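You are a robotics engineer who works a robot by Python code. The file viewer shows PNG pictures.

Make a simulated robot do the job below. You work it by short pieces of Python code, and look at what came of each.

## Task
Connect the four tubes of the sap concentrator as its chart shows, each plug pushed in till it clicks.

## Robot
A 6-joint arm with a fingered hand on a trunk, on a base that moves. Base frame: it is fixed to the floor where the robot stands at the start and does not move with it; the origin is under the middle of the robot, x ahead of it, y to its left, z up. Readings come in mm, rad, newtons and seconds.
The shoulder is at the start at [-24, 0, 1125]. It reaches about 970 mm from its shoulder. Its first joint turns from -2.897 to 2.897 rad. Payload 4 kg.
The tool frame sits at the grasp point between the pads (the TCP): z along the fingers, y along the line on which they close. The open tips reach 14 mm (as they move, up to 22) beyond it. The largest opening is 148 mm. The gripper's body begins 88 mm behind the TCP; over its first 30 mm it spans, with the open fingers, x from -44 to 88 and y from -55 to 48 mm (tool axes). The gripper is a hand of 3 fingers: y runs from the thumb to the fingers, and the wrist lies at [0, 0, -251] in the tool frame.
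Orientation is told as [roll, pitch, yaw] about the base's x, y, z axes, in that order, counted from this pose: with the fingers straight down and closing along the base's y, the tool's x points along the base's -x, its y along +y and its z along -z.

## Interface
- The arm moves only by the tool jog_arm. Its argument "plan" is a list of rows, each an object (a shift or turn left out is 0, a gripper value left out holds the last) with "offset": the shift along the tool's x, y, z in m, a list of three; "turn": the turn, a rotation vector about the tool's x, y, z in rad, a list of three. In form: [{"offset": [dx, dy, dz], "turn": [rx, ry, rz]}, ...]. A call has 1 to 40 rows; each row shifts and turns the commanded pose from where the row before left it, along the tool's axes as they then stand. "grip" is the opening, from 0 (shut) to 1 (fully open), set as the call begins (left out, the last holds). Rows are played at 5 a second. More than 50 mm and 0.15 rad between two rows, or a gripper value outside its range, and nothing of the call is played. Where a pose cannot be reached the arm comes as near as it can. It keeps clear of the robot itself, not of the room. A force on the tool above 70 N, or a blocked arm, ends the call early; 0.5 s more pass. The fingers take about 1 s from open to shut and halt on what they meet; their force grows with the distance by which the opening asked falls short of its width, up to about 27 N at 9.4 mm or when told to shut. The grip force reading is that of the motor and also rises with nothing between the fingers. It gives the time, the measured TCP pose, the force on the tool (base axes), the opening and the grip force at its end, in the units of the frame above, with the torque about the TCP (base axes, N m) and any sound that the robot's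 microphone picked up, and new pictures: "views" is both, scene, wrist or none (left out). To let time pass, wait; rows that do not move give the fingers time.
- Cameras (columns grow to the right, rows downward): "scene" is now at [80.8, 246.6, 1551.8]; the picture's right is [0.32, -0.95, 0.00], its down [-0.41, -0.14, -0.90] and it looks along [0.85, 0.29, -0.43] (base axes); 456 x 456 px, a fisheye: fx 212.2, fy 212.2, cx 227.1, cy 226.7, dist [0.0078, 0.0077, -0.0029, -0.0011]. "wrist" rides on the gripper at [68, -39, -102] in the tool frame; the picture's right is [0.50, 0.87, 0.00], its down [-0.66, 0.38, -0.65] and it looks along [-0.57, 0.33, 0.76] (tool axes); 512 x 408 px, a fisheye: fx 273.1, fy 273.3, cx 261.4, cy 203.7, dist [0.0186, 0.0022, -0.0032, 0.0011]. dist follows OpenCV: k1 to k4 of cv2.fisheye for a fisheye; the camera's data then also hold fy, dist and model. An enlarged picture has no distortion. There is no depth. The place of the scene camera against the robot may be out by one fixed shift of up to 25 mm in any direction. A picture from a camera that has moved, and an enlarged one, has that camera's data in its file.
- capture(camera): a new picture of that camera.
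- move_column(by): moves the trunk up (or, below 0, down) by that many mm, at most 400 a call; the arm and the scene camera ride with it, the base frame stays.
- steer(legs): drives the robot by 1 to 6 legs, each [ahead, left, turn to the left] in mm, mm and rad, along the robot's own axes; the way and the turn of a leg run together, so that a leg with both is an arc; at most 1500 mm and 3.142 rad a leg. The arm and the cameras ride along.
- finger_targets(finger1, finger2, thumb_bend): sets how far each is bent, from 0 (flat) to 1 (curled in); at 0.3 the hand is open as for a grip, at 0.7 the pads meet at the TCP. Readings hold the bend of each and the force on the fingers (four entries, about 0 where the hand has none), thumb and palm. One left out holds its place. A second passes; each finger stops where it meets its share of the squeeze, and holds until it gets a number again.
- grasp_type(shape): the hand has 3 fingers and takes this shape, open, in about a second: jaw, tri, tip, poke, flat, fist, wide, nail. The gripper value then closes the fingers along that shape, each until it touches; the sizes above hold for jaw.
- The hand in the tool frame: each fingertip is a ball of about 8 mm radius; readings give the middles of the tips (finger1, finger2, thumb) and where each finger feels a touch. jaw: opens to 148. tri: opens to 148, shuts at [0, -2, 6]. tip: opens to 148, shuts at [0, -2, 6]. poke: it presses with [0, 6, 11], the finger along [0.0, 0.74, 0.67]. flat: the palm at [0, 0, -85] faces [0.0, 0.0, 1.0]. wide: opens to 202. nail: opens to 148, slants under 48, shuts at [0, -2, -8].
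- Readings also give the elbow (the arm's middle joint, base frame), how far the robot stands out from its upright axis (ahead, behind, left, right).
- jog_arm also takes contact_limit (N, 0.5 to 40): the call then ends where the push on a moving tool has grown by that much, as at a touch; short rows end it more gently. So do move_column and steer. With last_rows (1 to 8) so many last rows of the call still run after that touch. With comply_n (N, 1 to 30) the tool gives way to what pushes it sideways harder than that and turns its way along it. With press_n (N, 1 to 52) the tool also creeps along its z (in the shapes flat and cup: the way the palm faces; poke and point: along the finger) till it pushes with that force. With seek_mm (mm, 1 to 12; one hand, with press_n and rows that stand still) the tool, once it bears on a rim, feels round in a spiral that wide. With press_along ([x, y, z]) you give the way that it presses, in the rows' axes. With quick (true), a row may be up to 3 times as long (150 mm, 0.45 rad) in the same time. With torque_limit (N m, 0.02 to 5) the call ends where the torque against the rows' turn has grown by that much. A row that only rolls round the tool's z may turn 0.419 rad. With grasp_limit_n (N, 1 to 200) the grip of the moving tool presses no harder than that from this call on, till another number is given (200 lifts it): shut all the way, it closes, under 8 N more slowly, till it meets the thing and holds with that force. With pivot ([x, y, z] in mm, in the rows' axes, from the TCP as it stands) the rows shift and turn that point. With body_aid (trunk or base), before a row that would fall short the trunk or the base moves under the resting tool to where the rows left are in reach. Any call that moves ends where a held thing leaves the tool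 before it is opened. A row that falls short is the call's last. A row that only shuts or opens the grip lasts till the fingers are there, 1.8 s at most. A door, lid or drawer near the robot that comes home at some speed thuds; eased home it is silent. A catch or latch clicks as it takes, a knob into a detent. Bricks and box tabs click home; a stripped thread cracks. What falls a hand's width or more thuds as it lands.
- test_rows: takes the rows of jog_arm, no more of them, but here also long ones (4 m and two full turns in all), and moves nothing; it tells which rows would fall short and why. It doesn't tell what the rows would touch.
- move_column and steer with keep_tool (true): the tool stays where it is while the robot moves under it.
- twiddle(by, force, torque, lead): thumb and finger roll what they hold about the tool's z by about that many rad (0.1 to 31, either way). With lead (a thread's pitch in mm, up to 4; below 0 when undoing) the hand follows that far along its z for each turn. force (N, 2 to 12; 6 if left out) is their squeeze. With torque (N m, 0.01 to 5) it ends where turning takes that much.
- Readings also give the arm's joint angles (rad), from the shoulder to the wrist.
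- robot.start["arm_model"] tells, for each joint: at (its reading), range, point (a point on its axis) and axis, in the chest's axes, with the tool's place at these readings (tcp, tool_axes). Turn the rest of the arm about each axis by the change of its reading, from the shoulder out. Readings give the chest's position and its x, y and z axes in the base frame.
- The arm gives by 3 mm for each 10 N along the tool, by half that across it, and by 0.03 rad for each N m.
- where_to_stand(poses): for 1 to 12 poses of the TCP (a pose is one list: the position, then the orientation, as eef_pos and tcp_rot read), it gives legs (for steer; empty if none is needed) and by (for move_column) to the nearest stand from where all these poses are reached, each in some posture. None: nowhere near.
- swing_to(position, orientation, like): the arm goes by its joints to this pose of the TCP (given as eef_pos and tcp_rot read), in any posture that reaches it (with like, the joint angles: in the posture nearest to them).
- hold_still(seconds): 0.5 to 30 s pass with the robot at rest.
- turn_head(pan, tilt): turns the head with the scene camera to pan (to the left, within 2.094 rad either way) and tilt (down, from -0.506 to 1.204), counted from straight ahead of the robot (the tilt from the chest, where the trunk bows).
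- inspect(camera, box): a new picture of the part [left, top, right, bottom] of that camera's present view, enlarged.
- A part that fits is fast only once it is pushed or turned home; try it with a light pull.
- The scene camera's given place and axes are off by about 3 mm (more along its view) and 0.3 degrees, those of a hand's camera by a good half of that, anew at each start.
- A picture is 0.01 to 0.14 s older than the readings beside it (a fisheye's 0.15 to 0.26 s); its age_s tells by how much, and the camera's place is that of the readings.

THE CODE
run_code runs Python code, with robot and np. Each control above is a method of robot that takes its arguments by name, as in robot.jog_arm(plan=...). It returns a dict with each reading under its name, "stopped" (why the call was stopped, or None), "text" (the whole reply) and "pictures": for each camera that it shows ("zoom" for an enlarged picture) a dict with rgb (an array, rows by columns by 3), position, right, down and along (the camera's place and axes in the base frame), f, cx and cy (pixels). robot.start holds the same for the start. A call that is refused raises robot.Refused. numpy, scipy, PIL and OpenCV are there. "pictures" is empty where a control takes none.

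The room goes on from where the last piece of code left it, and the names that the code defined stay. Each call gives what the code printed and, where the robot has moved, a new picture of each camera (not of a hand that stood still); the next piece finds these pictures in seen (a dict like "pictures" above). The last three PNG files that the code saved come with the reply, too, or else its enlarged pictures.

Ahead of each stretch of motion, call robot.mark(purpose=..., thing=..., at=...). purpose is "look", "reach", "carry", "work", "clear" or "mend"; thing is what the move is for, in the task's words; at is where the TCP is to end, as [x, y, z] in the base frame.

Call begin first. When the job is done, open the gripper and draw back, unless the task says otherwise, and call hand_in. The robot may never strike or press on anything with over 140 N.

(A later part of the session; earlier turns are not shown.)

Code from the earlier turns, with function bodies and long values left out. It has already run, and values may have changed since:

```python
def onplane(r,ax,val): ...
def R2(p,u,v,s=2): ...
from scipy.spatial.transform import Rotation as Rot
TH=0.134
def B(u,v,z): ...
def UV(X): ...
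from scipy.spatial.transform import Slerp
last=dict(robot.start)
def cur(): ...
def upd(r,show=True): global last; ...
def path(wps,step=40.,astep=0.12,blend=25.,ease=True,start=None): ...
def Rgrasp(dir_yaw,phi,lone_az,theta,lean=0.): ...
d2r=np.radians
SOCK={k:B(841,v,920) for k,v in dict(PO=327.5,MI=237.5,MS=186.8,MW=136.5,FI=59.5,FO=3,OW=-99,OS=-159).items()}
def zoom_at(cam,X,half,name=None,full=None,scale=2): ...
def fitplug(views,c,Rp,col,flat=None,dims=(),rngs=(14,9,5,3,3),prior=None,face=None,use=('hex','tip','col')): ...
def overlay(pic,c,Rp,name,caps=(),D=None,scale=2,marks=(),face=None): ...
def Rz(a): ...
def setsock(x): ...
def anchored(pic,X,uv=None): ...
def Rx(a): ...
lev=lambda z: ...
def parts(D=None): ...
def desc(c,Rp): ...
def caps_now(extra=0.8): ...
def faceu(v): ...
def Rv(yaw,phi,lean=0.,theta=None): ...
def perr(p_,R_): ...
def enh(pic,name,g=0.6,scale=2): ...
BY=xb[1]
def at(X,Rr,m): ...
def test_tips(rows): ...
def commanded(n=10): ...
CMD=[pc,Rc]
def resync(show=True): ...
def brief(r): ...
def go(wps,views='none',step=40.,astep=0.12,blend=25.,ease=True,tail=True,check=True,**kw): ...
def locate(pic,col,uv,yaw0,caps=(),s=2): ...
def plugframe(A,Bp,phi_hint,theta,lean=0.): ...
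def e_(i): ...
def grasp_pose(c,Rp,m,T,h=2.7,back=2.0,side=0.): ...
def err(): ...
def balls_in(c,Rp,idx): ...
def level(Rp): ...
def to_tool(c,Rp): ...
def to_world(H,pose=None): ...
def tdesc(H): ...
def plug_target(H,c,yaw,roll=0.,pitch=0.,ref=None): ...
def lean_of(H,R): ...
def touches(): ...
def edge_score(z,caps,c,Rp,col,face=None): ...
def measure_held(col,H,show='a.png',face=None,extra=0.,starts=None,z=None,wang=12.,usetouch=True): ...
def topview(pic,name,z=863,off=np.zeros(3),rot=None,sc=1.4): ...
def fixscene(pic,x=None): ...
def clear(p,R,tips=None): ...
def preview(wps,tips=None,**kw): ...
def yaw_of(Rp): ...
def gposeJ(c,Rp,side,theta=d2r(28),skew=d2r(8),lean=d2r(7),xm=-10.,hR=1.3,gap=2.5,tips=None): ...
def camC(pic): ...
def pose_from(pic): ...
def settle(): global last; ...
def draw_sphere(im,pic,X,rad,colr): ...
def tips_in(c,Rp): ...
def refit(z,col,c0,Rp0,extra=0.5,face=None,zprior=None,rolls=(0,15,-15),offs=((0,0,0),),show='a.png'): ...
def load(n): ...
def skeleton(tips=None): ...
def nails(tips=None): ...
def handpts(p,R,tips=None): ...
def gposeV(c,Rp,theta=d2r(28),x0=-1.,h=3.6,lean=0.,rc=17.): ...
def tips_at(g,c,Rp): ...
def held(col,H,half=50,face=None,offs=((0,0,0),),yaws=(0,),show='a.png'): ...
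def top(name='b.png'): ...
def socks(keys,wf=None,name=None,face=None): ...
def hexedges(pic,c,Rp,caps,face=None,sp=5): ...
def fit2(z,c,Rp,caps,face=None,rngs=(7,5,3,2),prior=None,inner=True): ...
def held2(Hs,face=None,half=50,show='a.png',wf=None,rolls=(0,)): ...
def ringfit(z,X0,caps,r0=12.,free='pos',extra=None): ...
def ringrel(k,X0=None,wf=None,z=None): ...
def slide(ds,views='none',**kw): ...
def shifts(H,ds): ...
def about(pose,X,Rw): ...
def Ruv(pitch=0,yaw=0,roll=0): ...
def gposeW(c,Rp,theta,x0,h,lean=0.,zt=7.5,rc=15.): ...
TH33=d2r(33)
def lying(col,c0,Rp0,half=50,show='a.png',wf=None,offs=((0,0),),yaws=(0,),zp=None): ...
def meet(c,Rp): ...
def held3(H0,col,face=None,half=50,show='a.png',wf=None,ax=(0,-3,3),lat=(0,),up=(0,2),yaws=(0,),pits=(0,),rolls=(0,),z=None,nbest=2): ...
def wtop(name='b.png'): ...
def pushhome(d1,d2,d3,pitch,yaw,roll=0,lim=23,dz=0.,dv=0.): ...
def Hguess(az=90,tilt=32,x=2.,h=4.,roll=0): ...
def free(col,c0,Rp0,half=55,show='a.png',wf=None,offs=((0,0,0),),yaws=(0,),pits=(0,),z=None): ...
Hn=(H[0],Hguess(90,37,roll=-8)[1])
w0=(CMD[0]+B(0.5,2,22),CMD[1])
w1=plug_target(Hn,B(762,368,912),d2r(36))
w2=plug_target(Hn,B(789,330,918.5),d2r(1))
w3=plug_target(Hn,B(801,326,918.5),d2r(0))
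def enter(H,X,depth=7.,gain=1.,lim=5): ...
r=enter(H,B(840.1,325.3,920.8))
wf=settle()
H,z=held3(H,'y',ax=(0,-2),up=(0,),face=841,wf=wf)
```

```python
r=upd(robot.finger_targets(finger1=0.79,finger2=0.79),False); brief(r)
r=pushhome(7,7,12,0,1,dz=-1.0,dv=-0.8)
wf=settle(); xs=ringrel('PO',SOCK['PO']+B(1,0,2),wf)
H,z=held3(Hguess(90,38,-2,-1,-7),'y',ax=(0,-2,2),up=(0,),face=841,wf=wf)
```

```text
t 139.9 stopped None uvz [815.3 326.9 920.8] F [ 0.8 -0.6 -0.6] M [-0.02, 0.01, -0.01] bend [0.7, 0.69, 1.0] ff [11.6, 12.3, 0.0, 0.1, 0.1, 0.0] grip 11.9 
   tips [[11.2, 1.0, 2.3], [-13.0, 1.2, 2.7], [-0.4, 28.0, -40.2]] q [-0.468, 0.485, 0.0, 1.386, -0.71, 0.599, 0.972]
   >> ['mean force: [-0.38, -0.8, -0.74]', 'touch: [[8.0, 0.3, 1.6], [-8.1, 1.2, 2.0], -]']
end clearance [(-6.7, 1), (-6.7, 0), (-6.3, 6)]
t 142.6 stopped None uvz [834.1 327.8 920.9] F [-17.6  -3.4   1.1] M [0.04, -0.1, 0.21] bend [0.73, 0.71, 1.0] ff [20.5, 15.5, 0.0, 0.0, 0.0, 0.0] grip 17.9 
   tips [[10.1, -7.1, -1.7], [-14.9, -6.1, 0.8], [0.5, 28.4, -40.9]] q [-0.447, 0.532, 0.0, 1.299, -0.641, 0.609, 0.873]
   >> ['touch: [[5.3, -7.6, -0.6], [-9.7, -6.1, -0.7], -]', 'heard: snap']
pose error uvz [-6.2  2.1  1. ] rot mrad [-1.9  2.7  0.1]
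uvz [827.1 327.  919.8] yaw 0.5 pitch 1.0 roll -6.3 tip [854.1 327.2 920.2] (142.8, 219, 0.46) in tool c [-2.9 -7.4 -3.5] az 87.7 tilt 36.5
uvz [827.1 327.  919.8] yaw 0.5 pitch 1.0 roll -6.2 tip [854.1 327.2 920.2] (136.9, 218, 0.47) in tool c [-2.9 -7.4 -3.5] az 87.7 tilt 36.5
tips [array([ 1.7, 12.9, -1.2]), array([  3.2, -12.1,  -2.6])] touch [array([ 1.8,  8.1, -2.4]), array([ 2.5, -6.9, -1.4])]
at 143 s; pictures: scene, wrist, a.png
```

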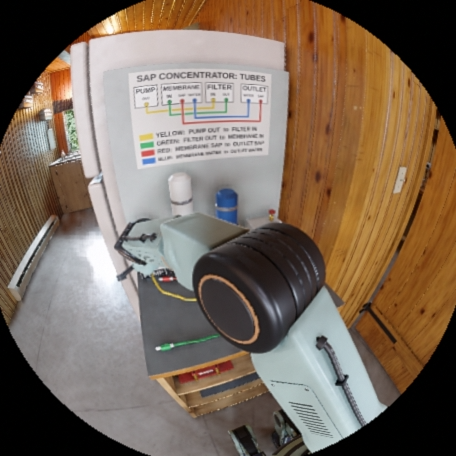

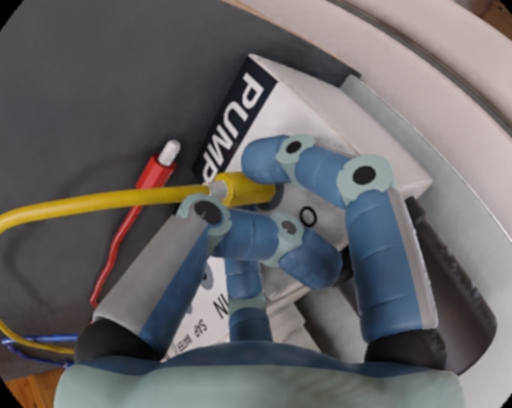

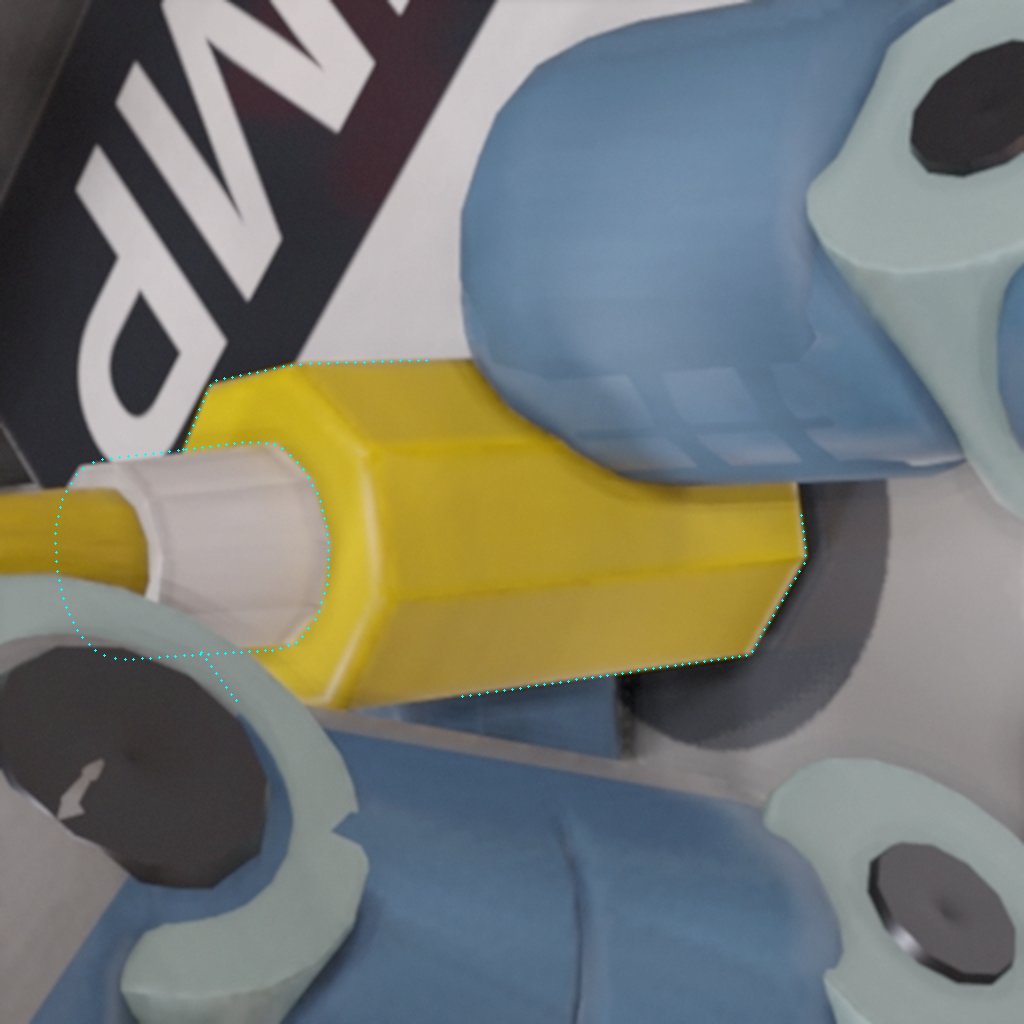

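```python
r=slide([(-5,0,0),(-6,0,0),(-6,0,0),(-4,0,0),(-2,0,0)])
wf=settle()
H,z=held3(Hguess(90,38,-1,-1,-7),'y',ax=(0,-2),up=(0,),face=841,wf=wf)
for k in('PO','MS'): ringrel(k,SOCK[k]+B(0.5,0,2),wf)
print(UV(CMD[0]))
```

```text
t 144.1 stopped None uvz [821.  326.  918.6] F [ 8.2 -0.3 -1.9] M [0.0, 0.05, 0.01] bend [0.69, 0.68, 1.0] ff [11.2, 11.8, 0.0, 0.1, 0.1, 0.0] grip 12.4 
   tips [[11.8, 3.0, 3.3], [-12.4, 3.7, 3.6], [0.5, 28.4, -40.9]] q [-0.456, 0.489, 0.0, 1.379, -0.689, 0.579, 0.932]
   >> ['touch: [[6.7, 2.8, 2.6], [-8.2, 4.3, 2.7], -]']
pose error uvz [ 3.7  0.4 -1.3] rot mrad [1.  0.7 3.1]
uvz [825.  326.7 920.1] yaw 0.9 pitch -0.4 roll -8.7 tip [852.  327.2 919.9] (126.9, 204, 0.45) in tool c [-1.4  3.6  2.2] az 87.1 tilt 38.0
uvz [825.  326.7 920.1] yaw 0.9 pitch -0.4 roll -8.7 tip [852.  327.2 919.9] (125.5, 204, 0.45) in tool c [-1.4  3.6  2.2] az 87.1 tilt 38.0
tips [array([ 0.8, 13.2, -1.2]), array([  0.5, -11.1,  -1.1])] touch [array([-0. ,  8.1, -0.8]), array([ 0.6, -6.9,  0. ])]
PO [840.4 326.3 919.5] (21, 0.21)
MS [841.6 183.9 919.2] (23, 0.03)
[817.3  325.67 919.89]
at 144 s; pictures: scene, wrist, a.png
```

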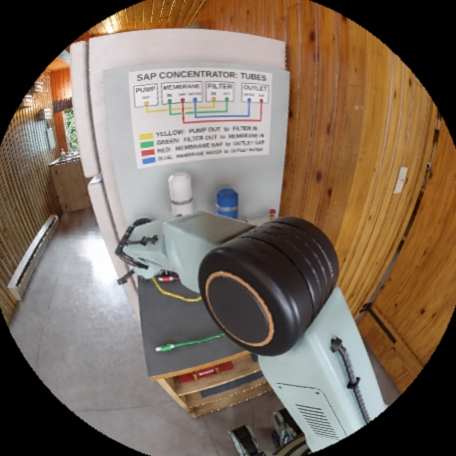

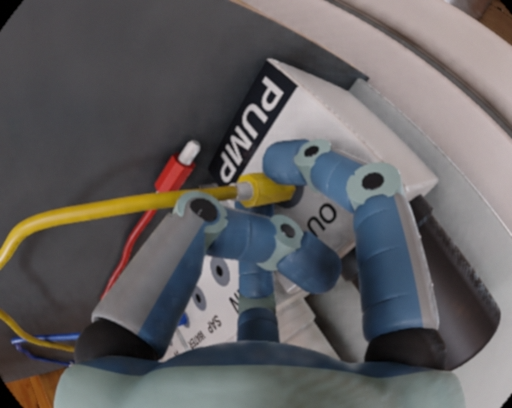

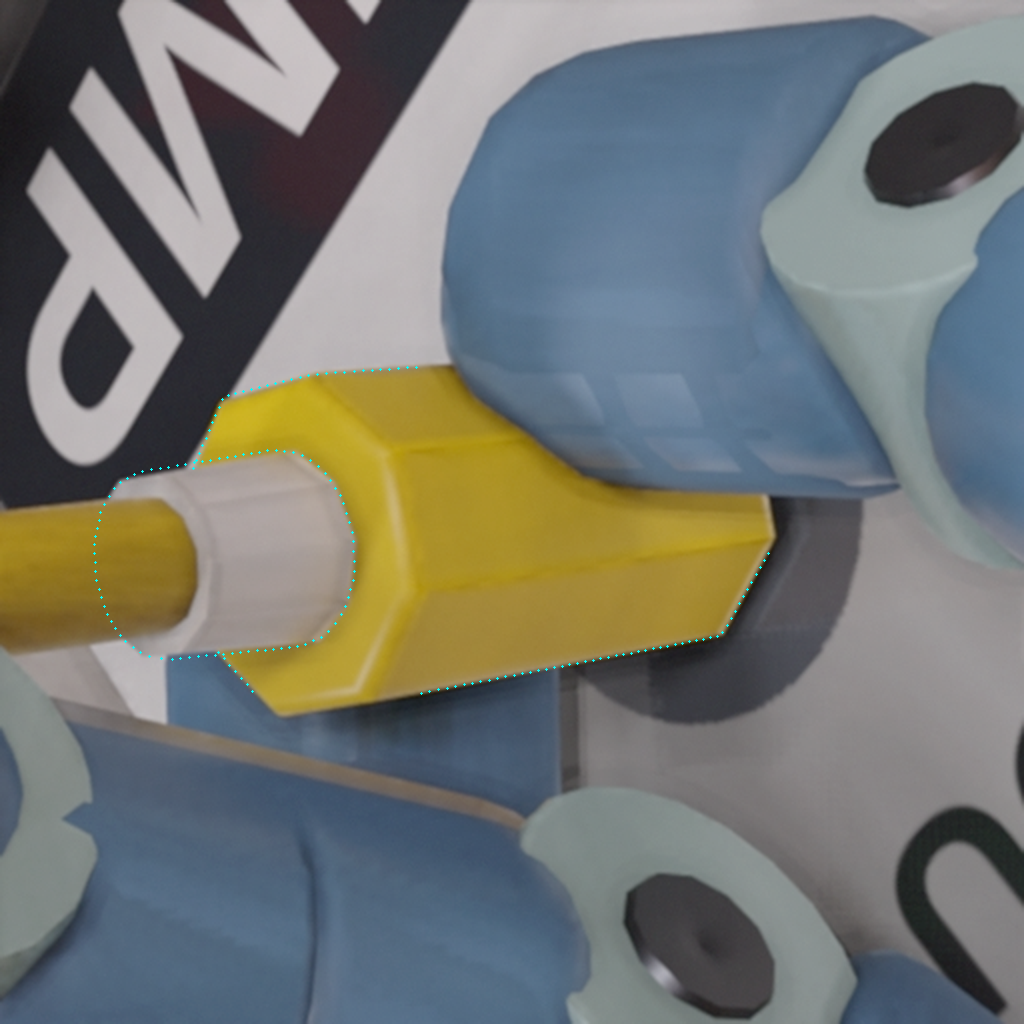

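```python
robot.mark(purpose='clear',thing='yellow plug in PUMP OUT',at=[float(x) for x in CMD[0]+B(-25,0,34)])
r=upd(robot.finger_targets(finger1=0.64,finger2=0.64),False); brief(r)
wf=settle()
def seated(col,k,wf=None,show='a.png',roll=0):
    wf=wf or settle(); X=SOCK[k]+B(0.7,0,1.3); z=zoom_at('wrist',X-B(10,0,0),50,None,wf); caps=caps_now(0.5); out=[]
    for du in(-12.5,-14.5):
      for ro in(roll,roll+15,roll-15):
        try:
            cs=X+B(du,0,0); R0=Rz(TH)@Rx(d2r(ro)); pr=lambda c,R:list((c-cs)*0.15)+list(np.cross(R[:,0],R0[:,0])*8)
            c,Rp,D,q=fitplug([(z,caps)],cs,R0,col,rngs=(20,11,6),prior=pr,face=839,use=('hex','col')); c,Rp,q=fit2(z,c,Rp,caps,839); out.append((q[0],c,Rp,q))
        except Exception as e: pass
    sc,c,Rp,q=max(out,key=lambda x:x[0]); o=ringfit(z,X,caps_now(1.5)+[(c-20*Rp[:,0],c+7*Rp[:,0],9.2)])
    print(col,desc(c,Rp),q,'| ring',None if o is None else (np.round(UV(o[0]),1),o[2],'rel',np.round(UV(c-o[0]),1)))
    if show:
        zz=dict(z); zz['rgb']=(255*(z['rgb']/255.)**0.7).astype(np.uint8); overlay(zz,c,Rp,show,caps=caps,face=839)
seated('y','PO',wf,roll=-8)
```

```text
t 145.3 stopped None uvz [817.3 326.9 921.6] F [ 0.1 -0.  -0.3] M [-0.01, -0.01, -0.01] bend [0.64, 0.64, 1.0] ff [0.0, 0.0, 0.0, 0.1, 0.0, 0.0] grip 0.2 
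   tips [[18.0, 9.0, 6.3], [-17.1, 8.7, 5.7], [-0.8, 28.7, -38.9]] q [-0.459, 0.483, 0.0, 1.388, -0.691, 0.581, 0.937]
   >> ['mean force: [1.65, 0.14, -0.64]']
y uvz [825.5 326.2 919.2] yaw 1.6 pitch 0.5 roll -9.0 (165.0, 251, 0.4) | ring (array([840. , 326.6, 919.4]), (38, 0.2), 'rel', array([-14.5,  -0.5,  -0.2]))
at 145 s; pictures: scene, wrist, a.png
```

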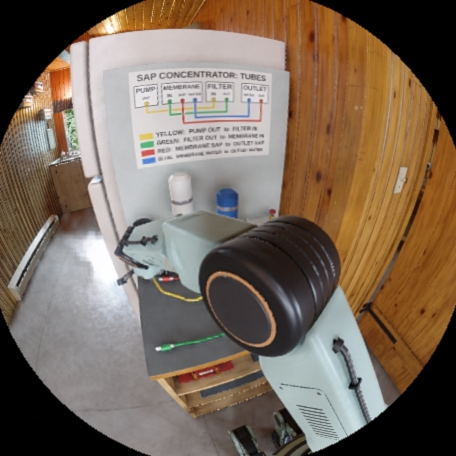

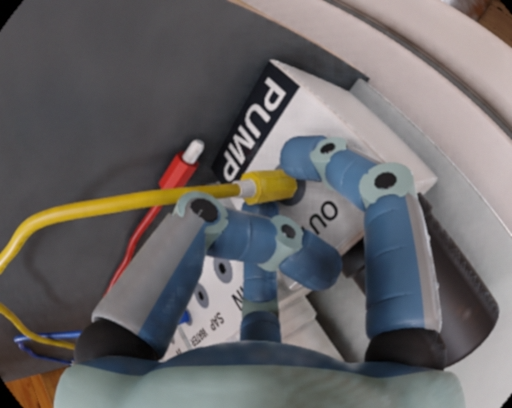

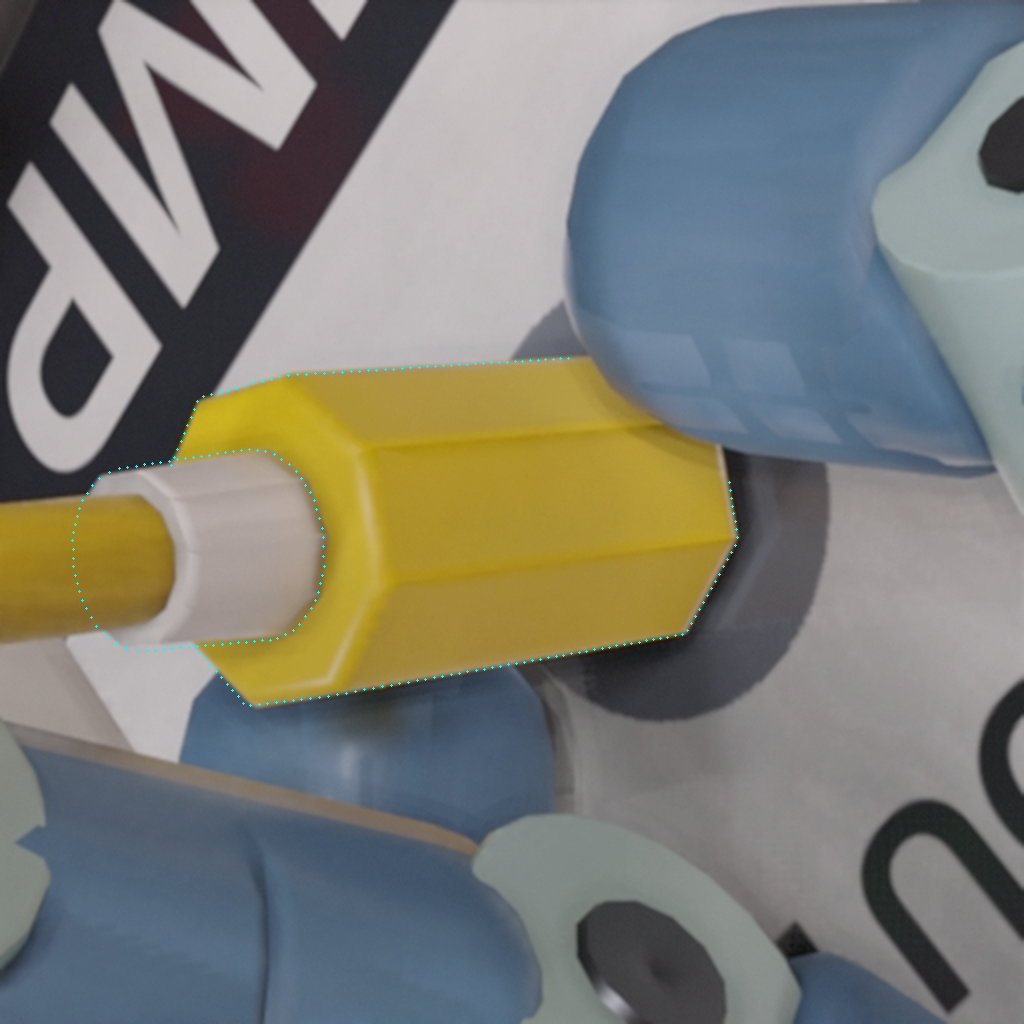

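```python
wf=settle()
cR,RR=lying('r',B(813,286,867),Rz(TH+d2r(77)),wf=wf,offs=((0,0),(3,2),(-3,-2)))
tipsn=[list(x) for x in last['fingertips']]
def hookpose(u,v,z,theta,yaw=0.):
    Rt=Rgrasp(d2r(yaw),np.pi/2,0.,d2r(theta),0.); tp=np.array(tipsn); m=(tp[0]+tp[1])/2
    return (B(u,v,z)-Rt@m,Rt)
for th in(37,42,46):
    hp=hookpose(827,247,871.5,th); print(th,clear(*hp),np.round(UV(hp[0]),1))
for i,(x,r_) in enumerate(handpts(*hookpose(827,247,871.5,42))):
    if i<18 or i>=50: print(i,np.round(x,1),r_)
_=top()
```

```text
r uvz [810.8 285.6 868.1] yaw 78.6 pitch 1.0 roll -0.2 (173.7, 249, 0.37)
r uvz [810.8 285.6 868.1] yaw 78.6 pitch 1.0 roll -0.2 (173.7, 249, 0.37)
37 ([(1.2, 55), (1.5, 56), (3.4, 0)], [(3.1, 54), (3.2, 0), (3.9, 6)], [(441.6, 52)]) [816.3 246.6 871. ]
42 ([(1.5, 55), (1.7, 56), (3.4, 0)], [(2.6, 54), (3.2, 0), (3.6, 57)], [(441.6, 52)]) [816.4 246.6 870. ]
46 ([(1.8, 55), (1.9, 56), (3.4, 0)], [(2.3, 54), (3.1, 0), (3.2, 57)], [(441.6, 52)]) [816.5 246.6 869.3]
0 [827.3 264.6 871.4] 8.3
1 [818.3 275.3 891.1] 9.0
2 [818.3 275.3 891.1] 8.5
3 [805.8 289.6 918. ] 9.0
4 [805.8 289.6 918. ] 10.0
5 [771.3 278.6 947.8] 10.5
6 [826.7 229.5 871.6] 8.3
7 [818.4 218.2 890.9] 9.0
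8 [818.4 218.2 890.9] 8.5
9 [805.7 204.1 917.7] 9.0
10 [805.7 204.1 917.7] 10.0
11 [771.3 214.5 947.8] 10.5
12 [811.7 245.8 918.1] 8.3
13 [804.1 245.9 892.6] 9.0
14 [804.1 245.9 892.6] 8.5
15 [771.2 246.2 885.9] 9.0
16 [771.2 246.2 885.9] 10.0
17 [730.  246.5 910.7] 10.5
50 [714.3 318.6 922.1] 15
51 [701.2 328.6 927.8] 16
52 [ 648.5  246.6 1056.6] 55
53 [ 689.3  246.6 1011.2] 50
54 [836.1 261.3 866.4] 0.0
55 [830.3 265.8 861.2] 0.0
56 [829.6 228.5 861.4] 0.0
57 [835.4 233.  866.6] 0.0
58 [818.  250.2 925.4] 0.0
59 [818.  241.2 925.4] 0.0
at 145 s; pictures: a.png, b.png
```

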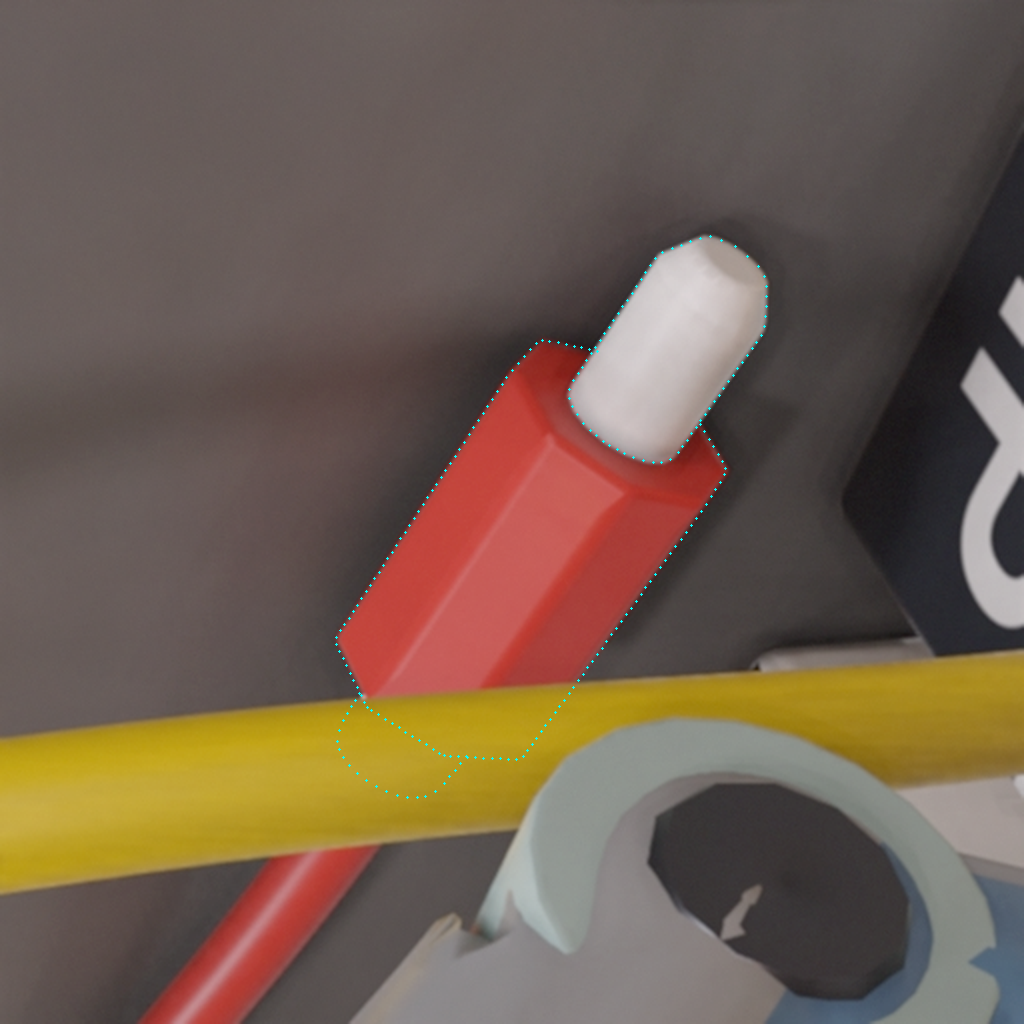

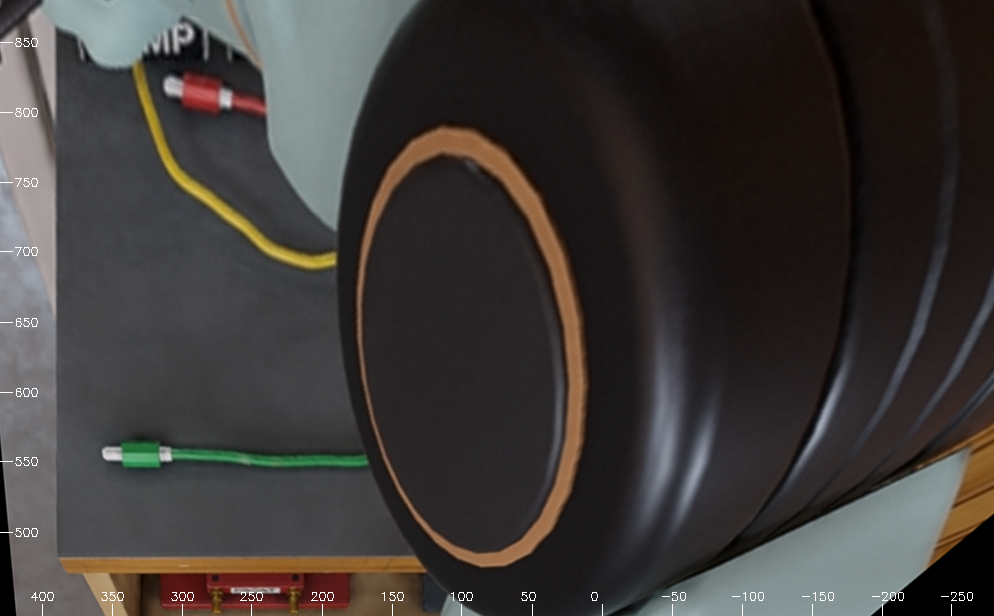

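```python
hp=hookpose(824,244.5,872.0,36)
w1=(CMD[0]+B(-9,0,6),CMD[1]); w2=(CMD[0]+B(-12,-3,30),CMD[1]); w3=(hp[0]+B(-6,14,72),hp[1]); w4=(hp[0]+B(0,0,40),hp[1]); w5=(hp[0]+B(0,0,14),hp[1])
preview([w1,w2,w3,w4,w5],step=22,blend=10)
for x in path([w1,w2,w3,w4,w5],22,0.12,10,start=tuple(CMD)):
    hh=handpts(*x); print(np.round(UV(x[0]),0),'f1 tip',np.round(hh[0][0]),'f1 knuckle',np.round(hh[3][0]),'cam',np.round(hh[50][0]))
```

```text
9 rows; table (15.7, 55) box (6.2, 0) wall [523.0, 519.2, 501.7] (439.0, 52) | end ([(15.7, 55), (16.0, 56), (17.8, 0)], [(6.2, 0), (6.2, 54), (7.0, 6)], [(439.0, 52)])
every row is in reach
[810. 325. 928.] f1 tip [821. 343. 928.] f1 knuckle [804. 369. 976.] cam [714. 400. 987.]
[806. 321. 946.] f1 tip [817. 339. 946.] f1 knuckle [800. 365. 994.] cam [ 710.  396. 1005.]
[806. 304. 948.] f1 tip [817. 322. 949.] f1 knuckle [800. 347. 997.] cam [ 710.  378. 1009.]
[807. 283. 946.] f1 tip [818. 301. 946.] f1 knuckle [801. 326. 995.] cam [ 711.  356. 1007.]
[807. 263. 943.] f1 tip [818. 281. 943.] f1 knuckle [802. 306. 992.] cam [ 711.  335. 1005.]
[810. 251. 928.] f1 tip [821. 269. 928.] f1 knuckle [805. 294. 977.] cam [714. 323. 991.]
[813. 245. 909.] f1 tip [824. 263. 909.] f1 knuckle [807. 288. 958.] cam [717. 317. 971.]
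[813. 244. 893.] f1 tip [824. 262. 893.] f1 knuckle [808. 287. 942.] cam [717. 316. 956.]
[813. 244. 886.] f1 tip [824. 262. 886.] f1 knuckle [808. 287. 934.] cam [717. 316. 948.]
at 145 s; pictures: scene, wrist
```

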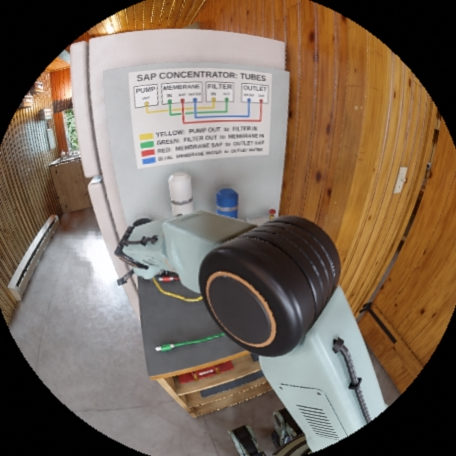

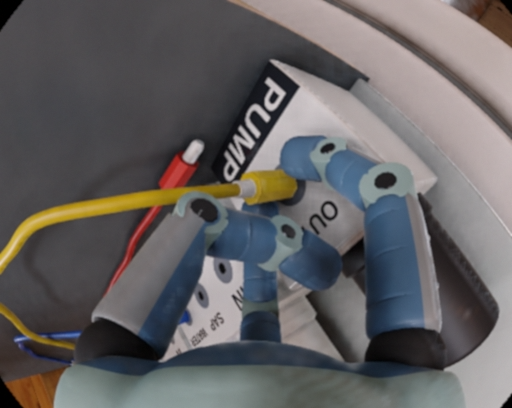

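```python
robot.mark(purpose='reach',thing='red tube, left plug (draw it out from the box)',at=[float(x) for x in hp[0]])
r=go([w1,w2,w3,w4,w5],step=22,blend=10)
wf=settle(); print(clear(*cur())); 
cR,RR=lying('r',cR,RR,wf=wf,offs=((0,0),(3,2),(-3,-2)))
print([np.round(x[0],1) for x in handpts(*cur())[:7:6]])
for k in('MI','PO'): ringrel(k,SOCK[k]+B(0.5,0,1),wf)
seated('y','PO',wf,show='c.png',roll=-8)
```

```text
t 147.8 stopped None uvz [813.  243.9 887.6] F [ 0.2 -0.6  0.3] M [0.01, 0.0, 0.0] bend [0.64, 0.64, 0.99] ff [0.0, 0.0, 0.0, 0.0, 0.0, 0.0] grip 0.0 
   tips [[18.0, 9.0, 6.3], [-17.1, 8.7, 5.7], [-0.8, 28.7, -38.9]] q [-0.307, 0.438, 0.0, 1.545, -0.595, 0.417, 0.766]
pose error uvz [-0.3 -0.2  1.9] rot mrad [-2.   3.3 -4.2]
([(16.2, 55), (16.5, 56), (18.3, 0)], [(5.2, 0), (5.2, 54), (6.0, 6)], [(442.5, 52)])
r uvz [811.4 284.6 867. ] yaw 78.7 pitch 0.9 roll -0.0 (356.2, 474, 0.26)
r uvz [811.4 284.6 867. ] yaw 78.7 pitch 0.9 roll -0.0 (356.2, 474, 0.26)
[array([825.3, 264.7, 886.3]), array([824.6, 229.6, 886.7])]
MI [840.1 236.7 919.4] (50, 0.2)
PO [839.5 326.2 919.2] (87, 0.19)
y uvz [826.  326.4 919.2] yaw -0.1 pitch -0.1 roll -11.6 (148.8, 211, 0.39) | ring (array([839.6, 326.2, 919.2]), (77, 0.21), 'rel', array([-13.6,   0.2,  -0. ]))
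at 148 s; pictures: scene, wrist, a.png, c.png
```

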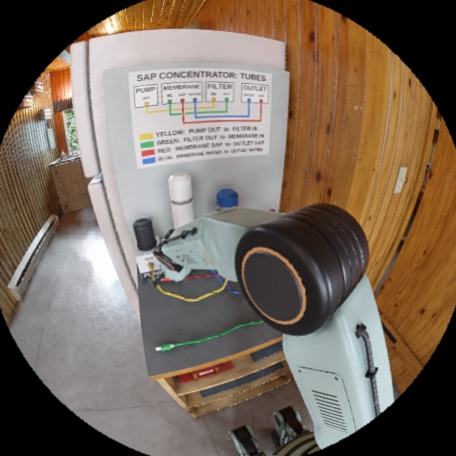

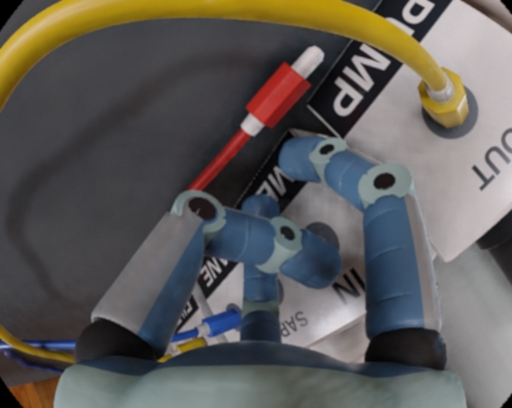

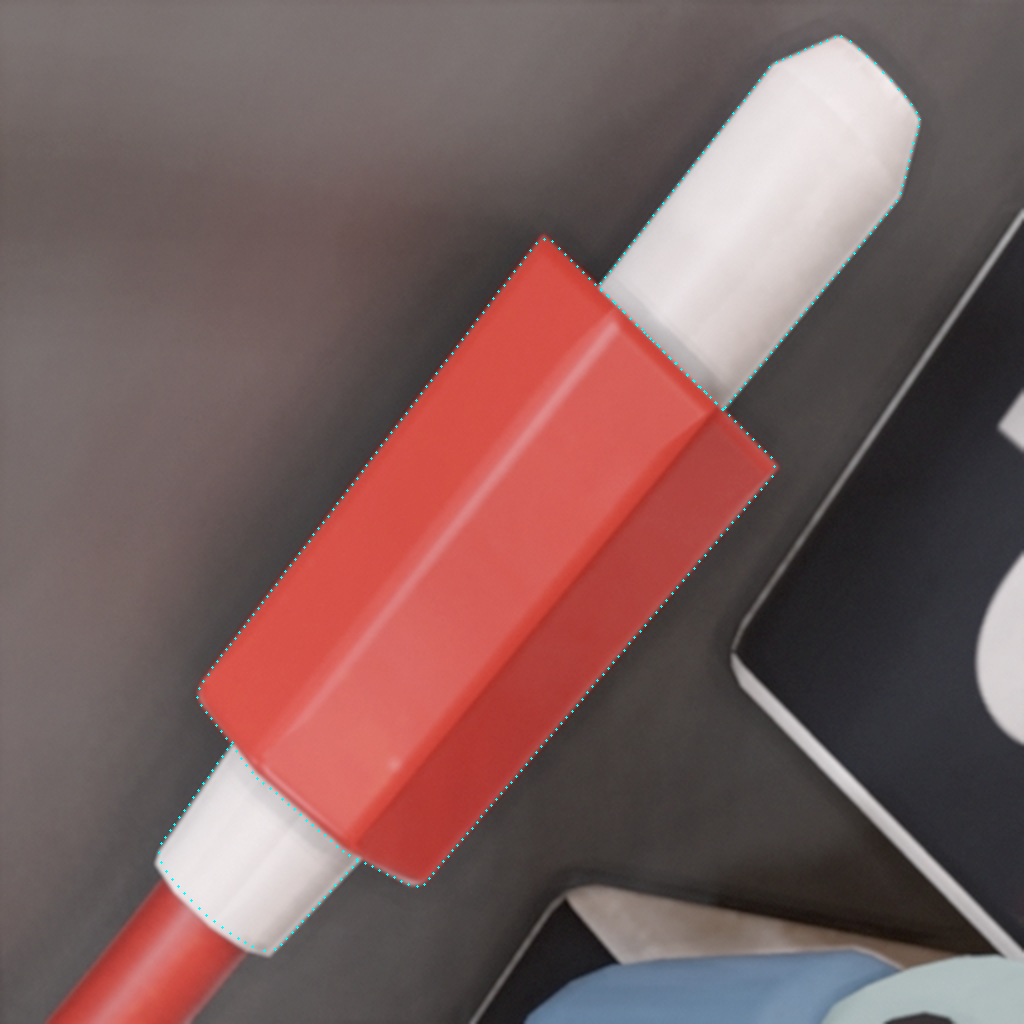

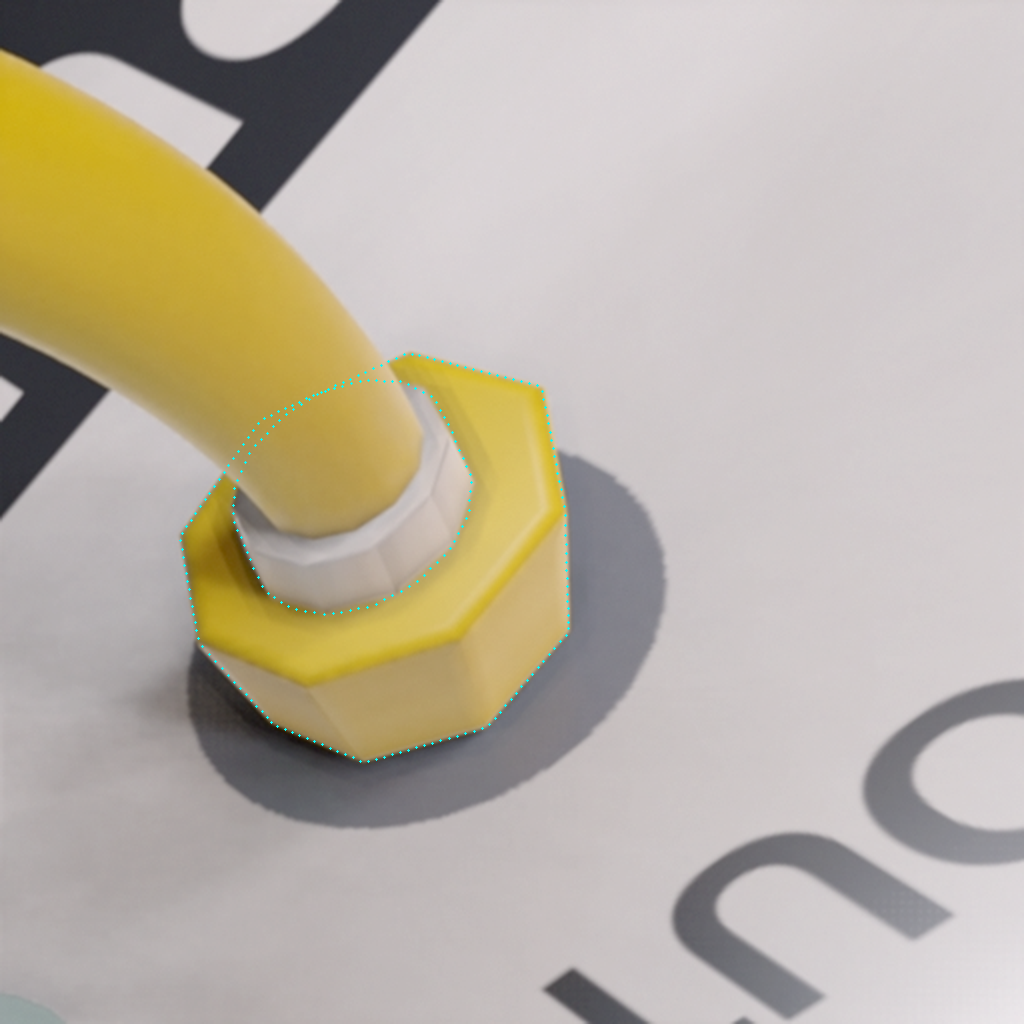

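```python
h0=hookpose(823.5,244.5,872.0,36); h1=hookpose(812,244.5,871.8,35); h2=hookpose(779,244.5,872.0,28)
robot.mark(purpose='work',thing='draw the red left plug out from the box',at=[float(x) for x in h2[0]])
preview([h0,h1,h2],step=9,blend=2)
r=go([h0,h1,h2],step=9,blend=2)
wf=settle()
cR,RR=lying('r',B(778,283,867),Rz(TH+d2r(75)),wf=wf,half=65,offs=((0,0),(3,4),(-3,-4)),yaws=(0,-12,12))
```

```text
8 rows; table (1.5, 55) box (6.4, 0) wall [439.1, 439.1, 439.0] (439.0, 52) | end ([(1.5, 55), (1.9, 56), (3.8, 0)], [(51.2, 0), (51.9, 6), (52.2, 54)], [(439.0, 52)])
every row is in reach
t 149.8 stopped None uvz [768.1 244.2 870.6] F [1.3 0.3 0. ] M [0.03, 0.0, 0.01] bend [0.64, 0.64, 1.0] ff [0.0, 0.0, 0.0, 0.0, 0.0, 0.1] grip 0.1 
   tips [[18.0, 9.0, 6.3], [-17.1, 8.7, 5.7], [0.4, 27.5, -38.8]] q [-0.314, 0.396, 0.0, 1.609, -0.424, 0.504, 0.623]
pose error uvz [-0.3  0.1 -2.5] rot mrad [-0.  -1.3 -3.2]
r uvz [778.7 278.4 870.2] yaw 96.7 pitch 4.3 roll 1.7 (61.4, 92, 0.17)
r uvz [770.  286.2 866.9] yaw 86.0 pitch 0.8 roll 6.6 (50.3, 124, 0.81)
at 150 s; pictures: scene, wrist, a.png
```

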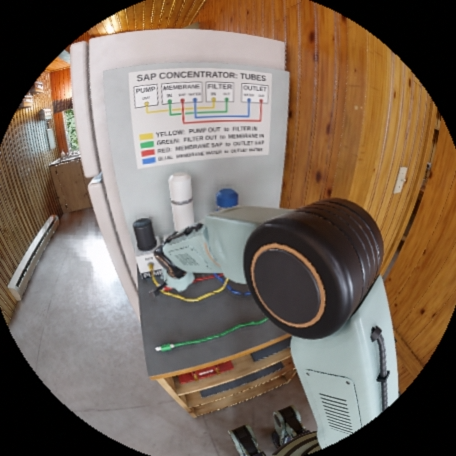

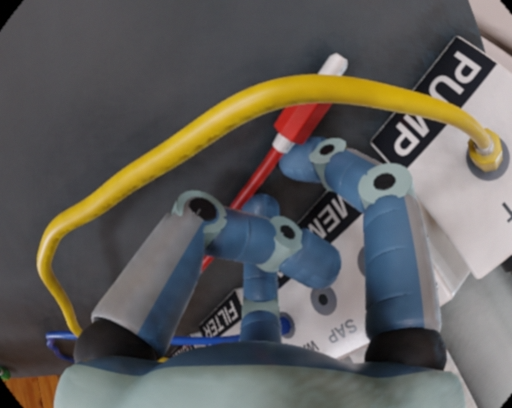

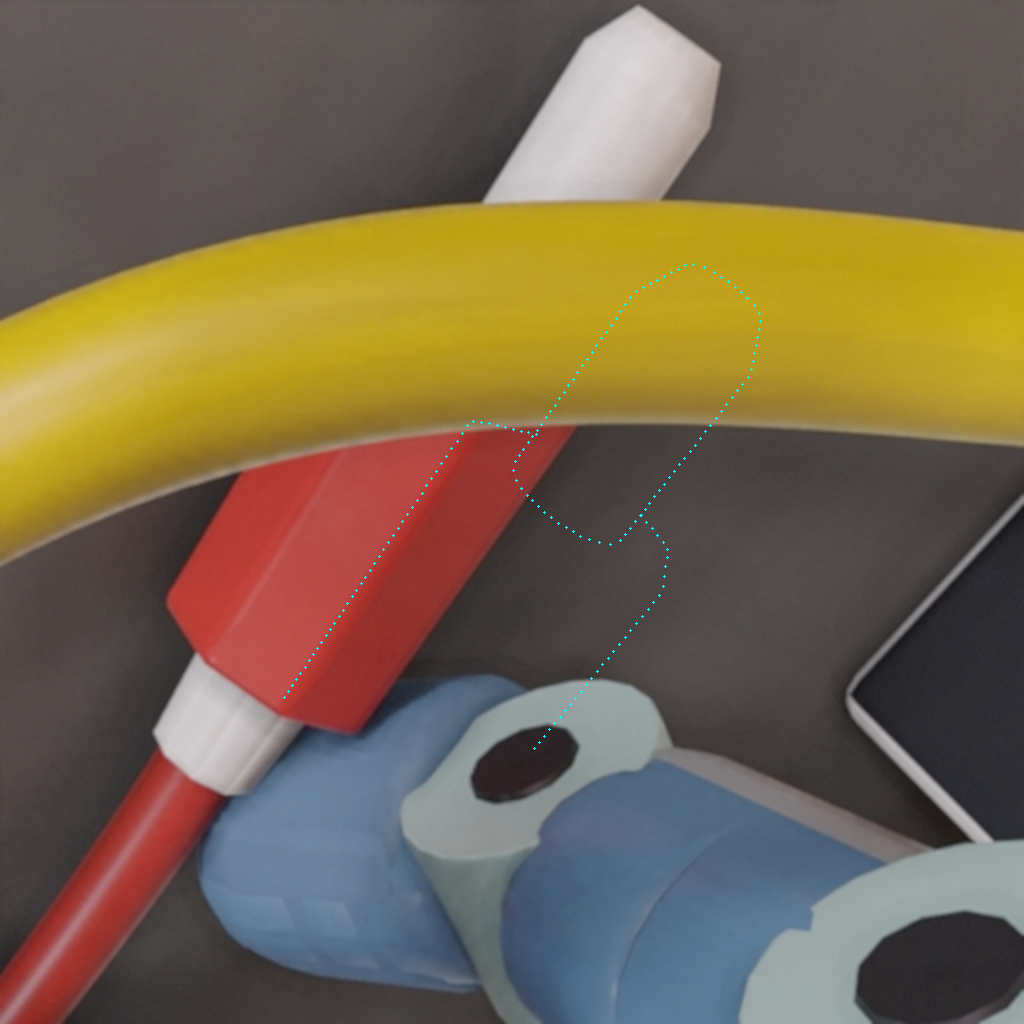

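```python
zz=zoom_at('wrist',B(778,283,867),65,None,wf)
a_=onplane(R2(zz,680,35),2,867); b_=onplane(R2(zz,195,765),2,867); d_=(a_-b_)/np.linalg.norm(a_-b_); print(UV(a_),UV(b_),np.linalg.norm(a_-b_))
cR=b_+21*d_; RR=Rz(np.arctan2(d_[1],d_[0])); print(desc(cR,RR))
g=gposeW(cR,RR,TH33,-4,2.4,zt=6.0); pre=(g[0]+B(0,-3,24),g[1])
robot.mark(purpose='reach',thing='red tube, left plug',at=[float(x) for x in g[0]])
w1=(CMD[0]+B(5,0,6),CMD[1]); w2=(CMD[0]+B(7,4,26),Slerp([0,1],Rot.from_matrix([CMD[1],g[1]]))(0.1).as_matrix())
preview([w1,w2,pre],step=20,blend=6)
r=go([w1,w2,pre],step=20,blend=6)
r=upd(robot.finger_targets(finger1=0.615,finger2=0.615),False); brief(r)
cR,RR=lying('r',cR,RR,offs=((0,0),(3,3),(-3,-3)))
_=top()
```

```text
[766.59 313.19 867.  ] [767.81 265.08 867.  ] 48.11956839952418
uvz [767.3 286.1 867. ] yaw 91.5 pitch 0.0 roll 0.0
16 rows; table (9.4, 55) box (18.2, 10) wall [437.6, 426.0, 413.8] (327.6, 52) | end ([(23.7, 55), (24.0, 56), (26.0, 0)], [(18.6, 10), (19.6, 9), (22.2, 26)], [(327.9, 52)])
every row is in reach
t 153.5 stopped None uvz [767.4 270.8 895. ] F [-0.1  0.   0. ] M [0.01, -0.01, -0.04] bend [0.64, 0.64, 1.0] ff [0.0, 0.0, 0.0, 0.1, 0.1, 0.1] grip 0.1 
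   tips [[18.0, 9.0, 6.3], [-17.1, 8.7, 5.7], [-0.6, 28.3, -38.5]] q [-0.079, 0.642, 0.0, 1.098, 0.597, 1.229, -1.737]
pose error uvz [-0.3  1.3  0.7] rot mrad [-2.   1.9  1.6]
t 154.4 stopped None uvz [767.4 270.9 895. ] F [ 0.  -0.4 -0.3] M [0.0, -0.04, 0.0] bend [0.61, 0.61, 1.0] ff [0.1, 0.0, 0.0, 0.0, 0.0, 0.0] grip 0.0 
   tips [[21.0, 12.0, 5.1], [-21.4, 12.9, 5.1], [-0.4, 27.7, -38.4]] q [-0.079, 0.642, 0.0, 1.1, 0.597, 1.229, -1.737]
   >> ['mean force: [0.11, -0.02, -0.35]']
r uvz [770.  289.2 866.1] yaw 94.0 pitch 0.9 roll 2.1 (178.1, 276, 0.6)
r uvz [770.  289.2 866.1] yaw 94.0 pitch 0.9 roll 2.1 (178.1, 276, 0.6)
at 154 s; pictures: scene, wrist, a.png, b.png
```

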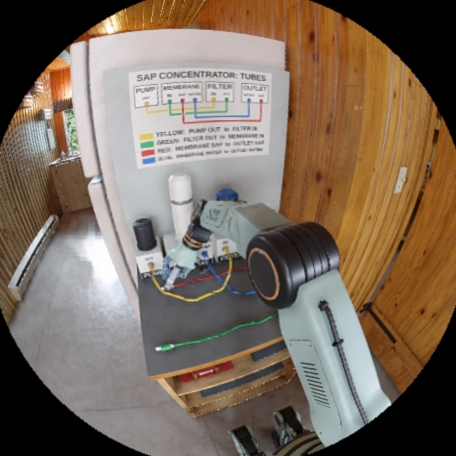

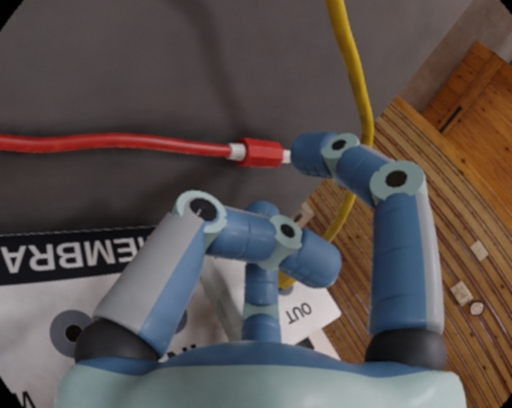

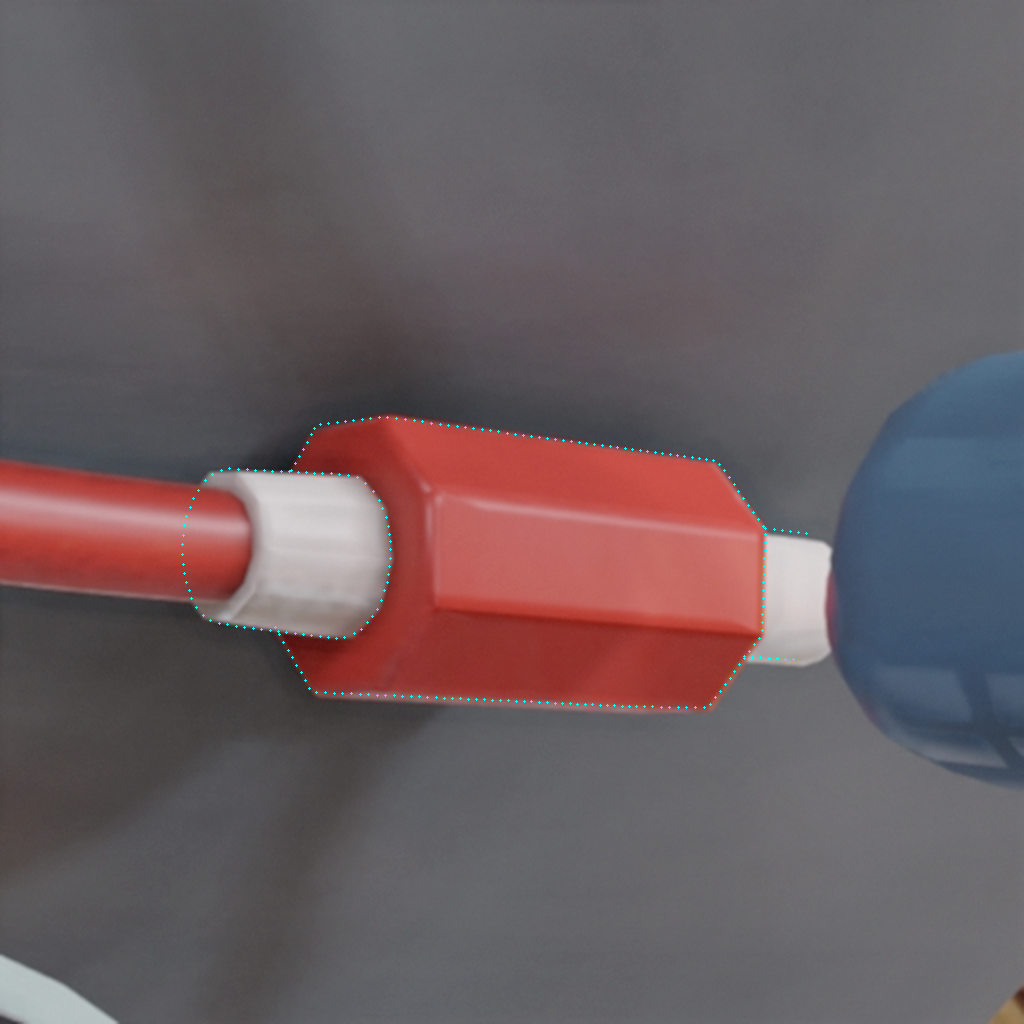

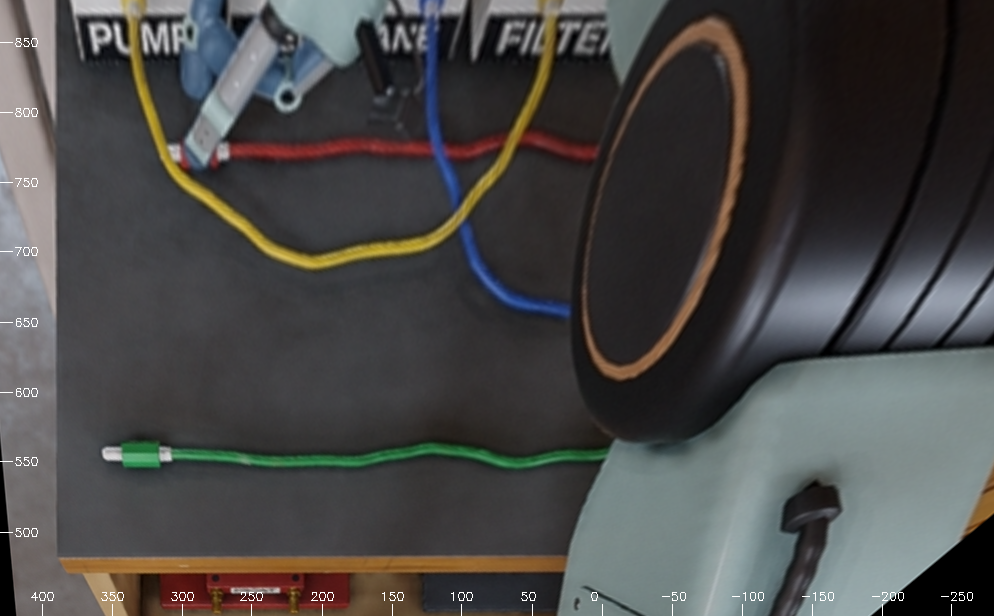

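```python
RR=Rz(TH+d2r(92.5))
g=gposeW(cR,RR,TH33,-4.5,2.6,zt=5.6)
r=go([(g[0]-err()*0.5,g[1])],step=12)
cR,RR=lying('r',cR,RR,offs=((0,0),(-2,0))); m=meet(cR,RR)
```

```text
t 155.7 stopped None uvz [769.5 275.8 869. ] F [-0.9  0.2  0.5] M [-0.01, -0.01, -0.01] bend [0.61, 0.61, 1.0] ff [0.0, 0.1, 0.1, 0.0, 0.1, 0.0] grip 0.0 
   tips [[21.0, 12.0, 5.1], [-21.4, 12.9, 5.1], [-0.4, 27.7, -38.4]] q [-0.086, 0.682, 0.0, 1.1, 0.604, 1.201, -1.766]
pose error uvz [-0.8  1.5 -0.4] rot mrad [-0.2  5.   0.4]
r uvz [768.6 287.3 867.3] yaw 93.3 pitch 0.6 roll -0.0 (200.1, 267, 0.47)
r uvz [768.6 287.3 867.3] yaw 93.3 pitch 0.6 roll -0.0 (200.1, 267, 0.47)
tips [array([ 1.1, 20.3,  3.6]), array([  1.1, -22.1,   3.9])] meet [-2.6 -0.6  0.3] [(0.8, 55), (1.2, 56), (2.9, 0)]
at 156 s; pictures: scene, wrist, a.png
```

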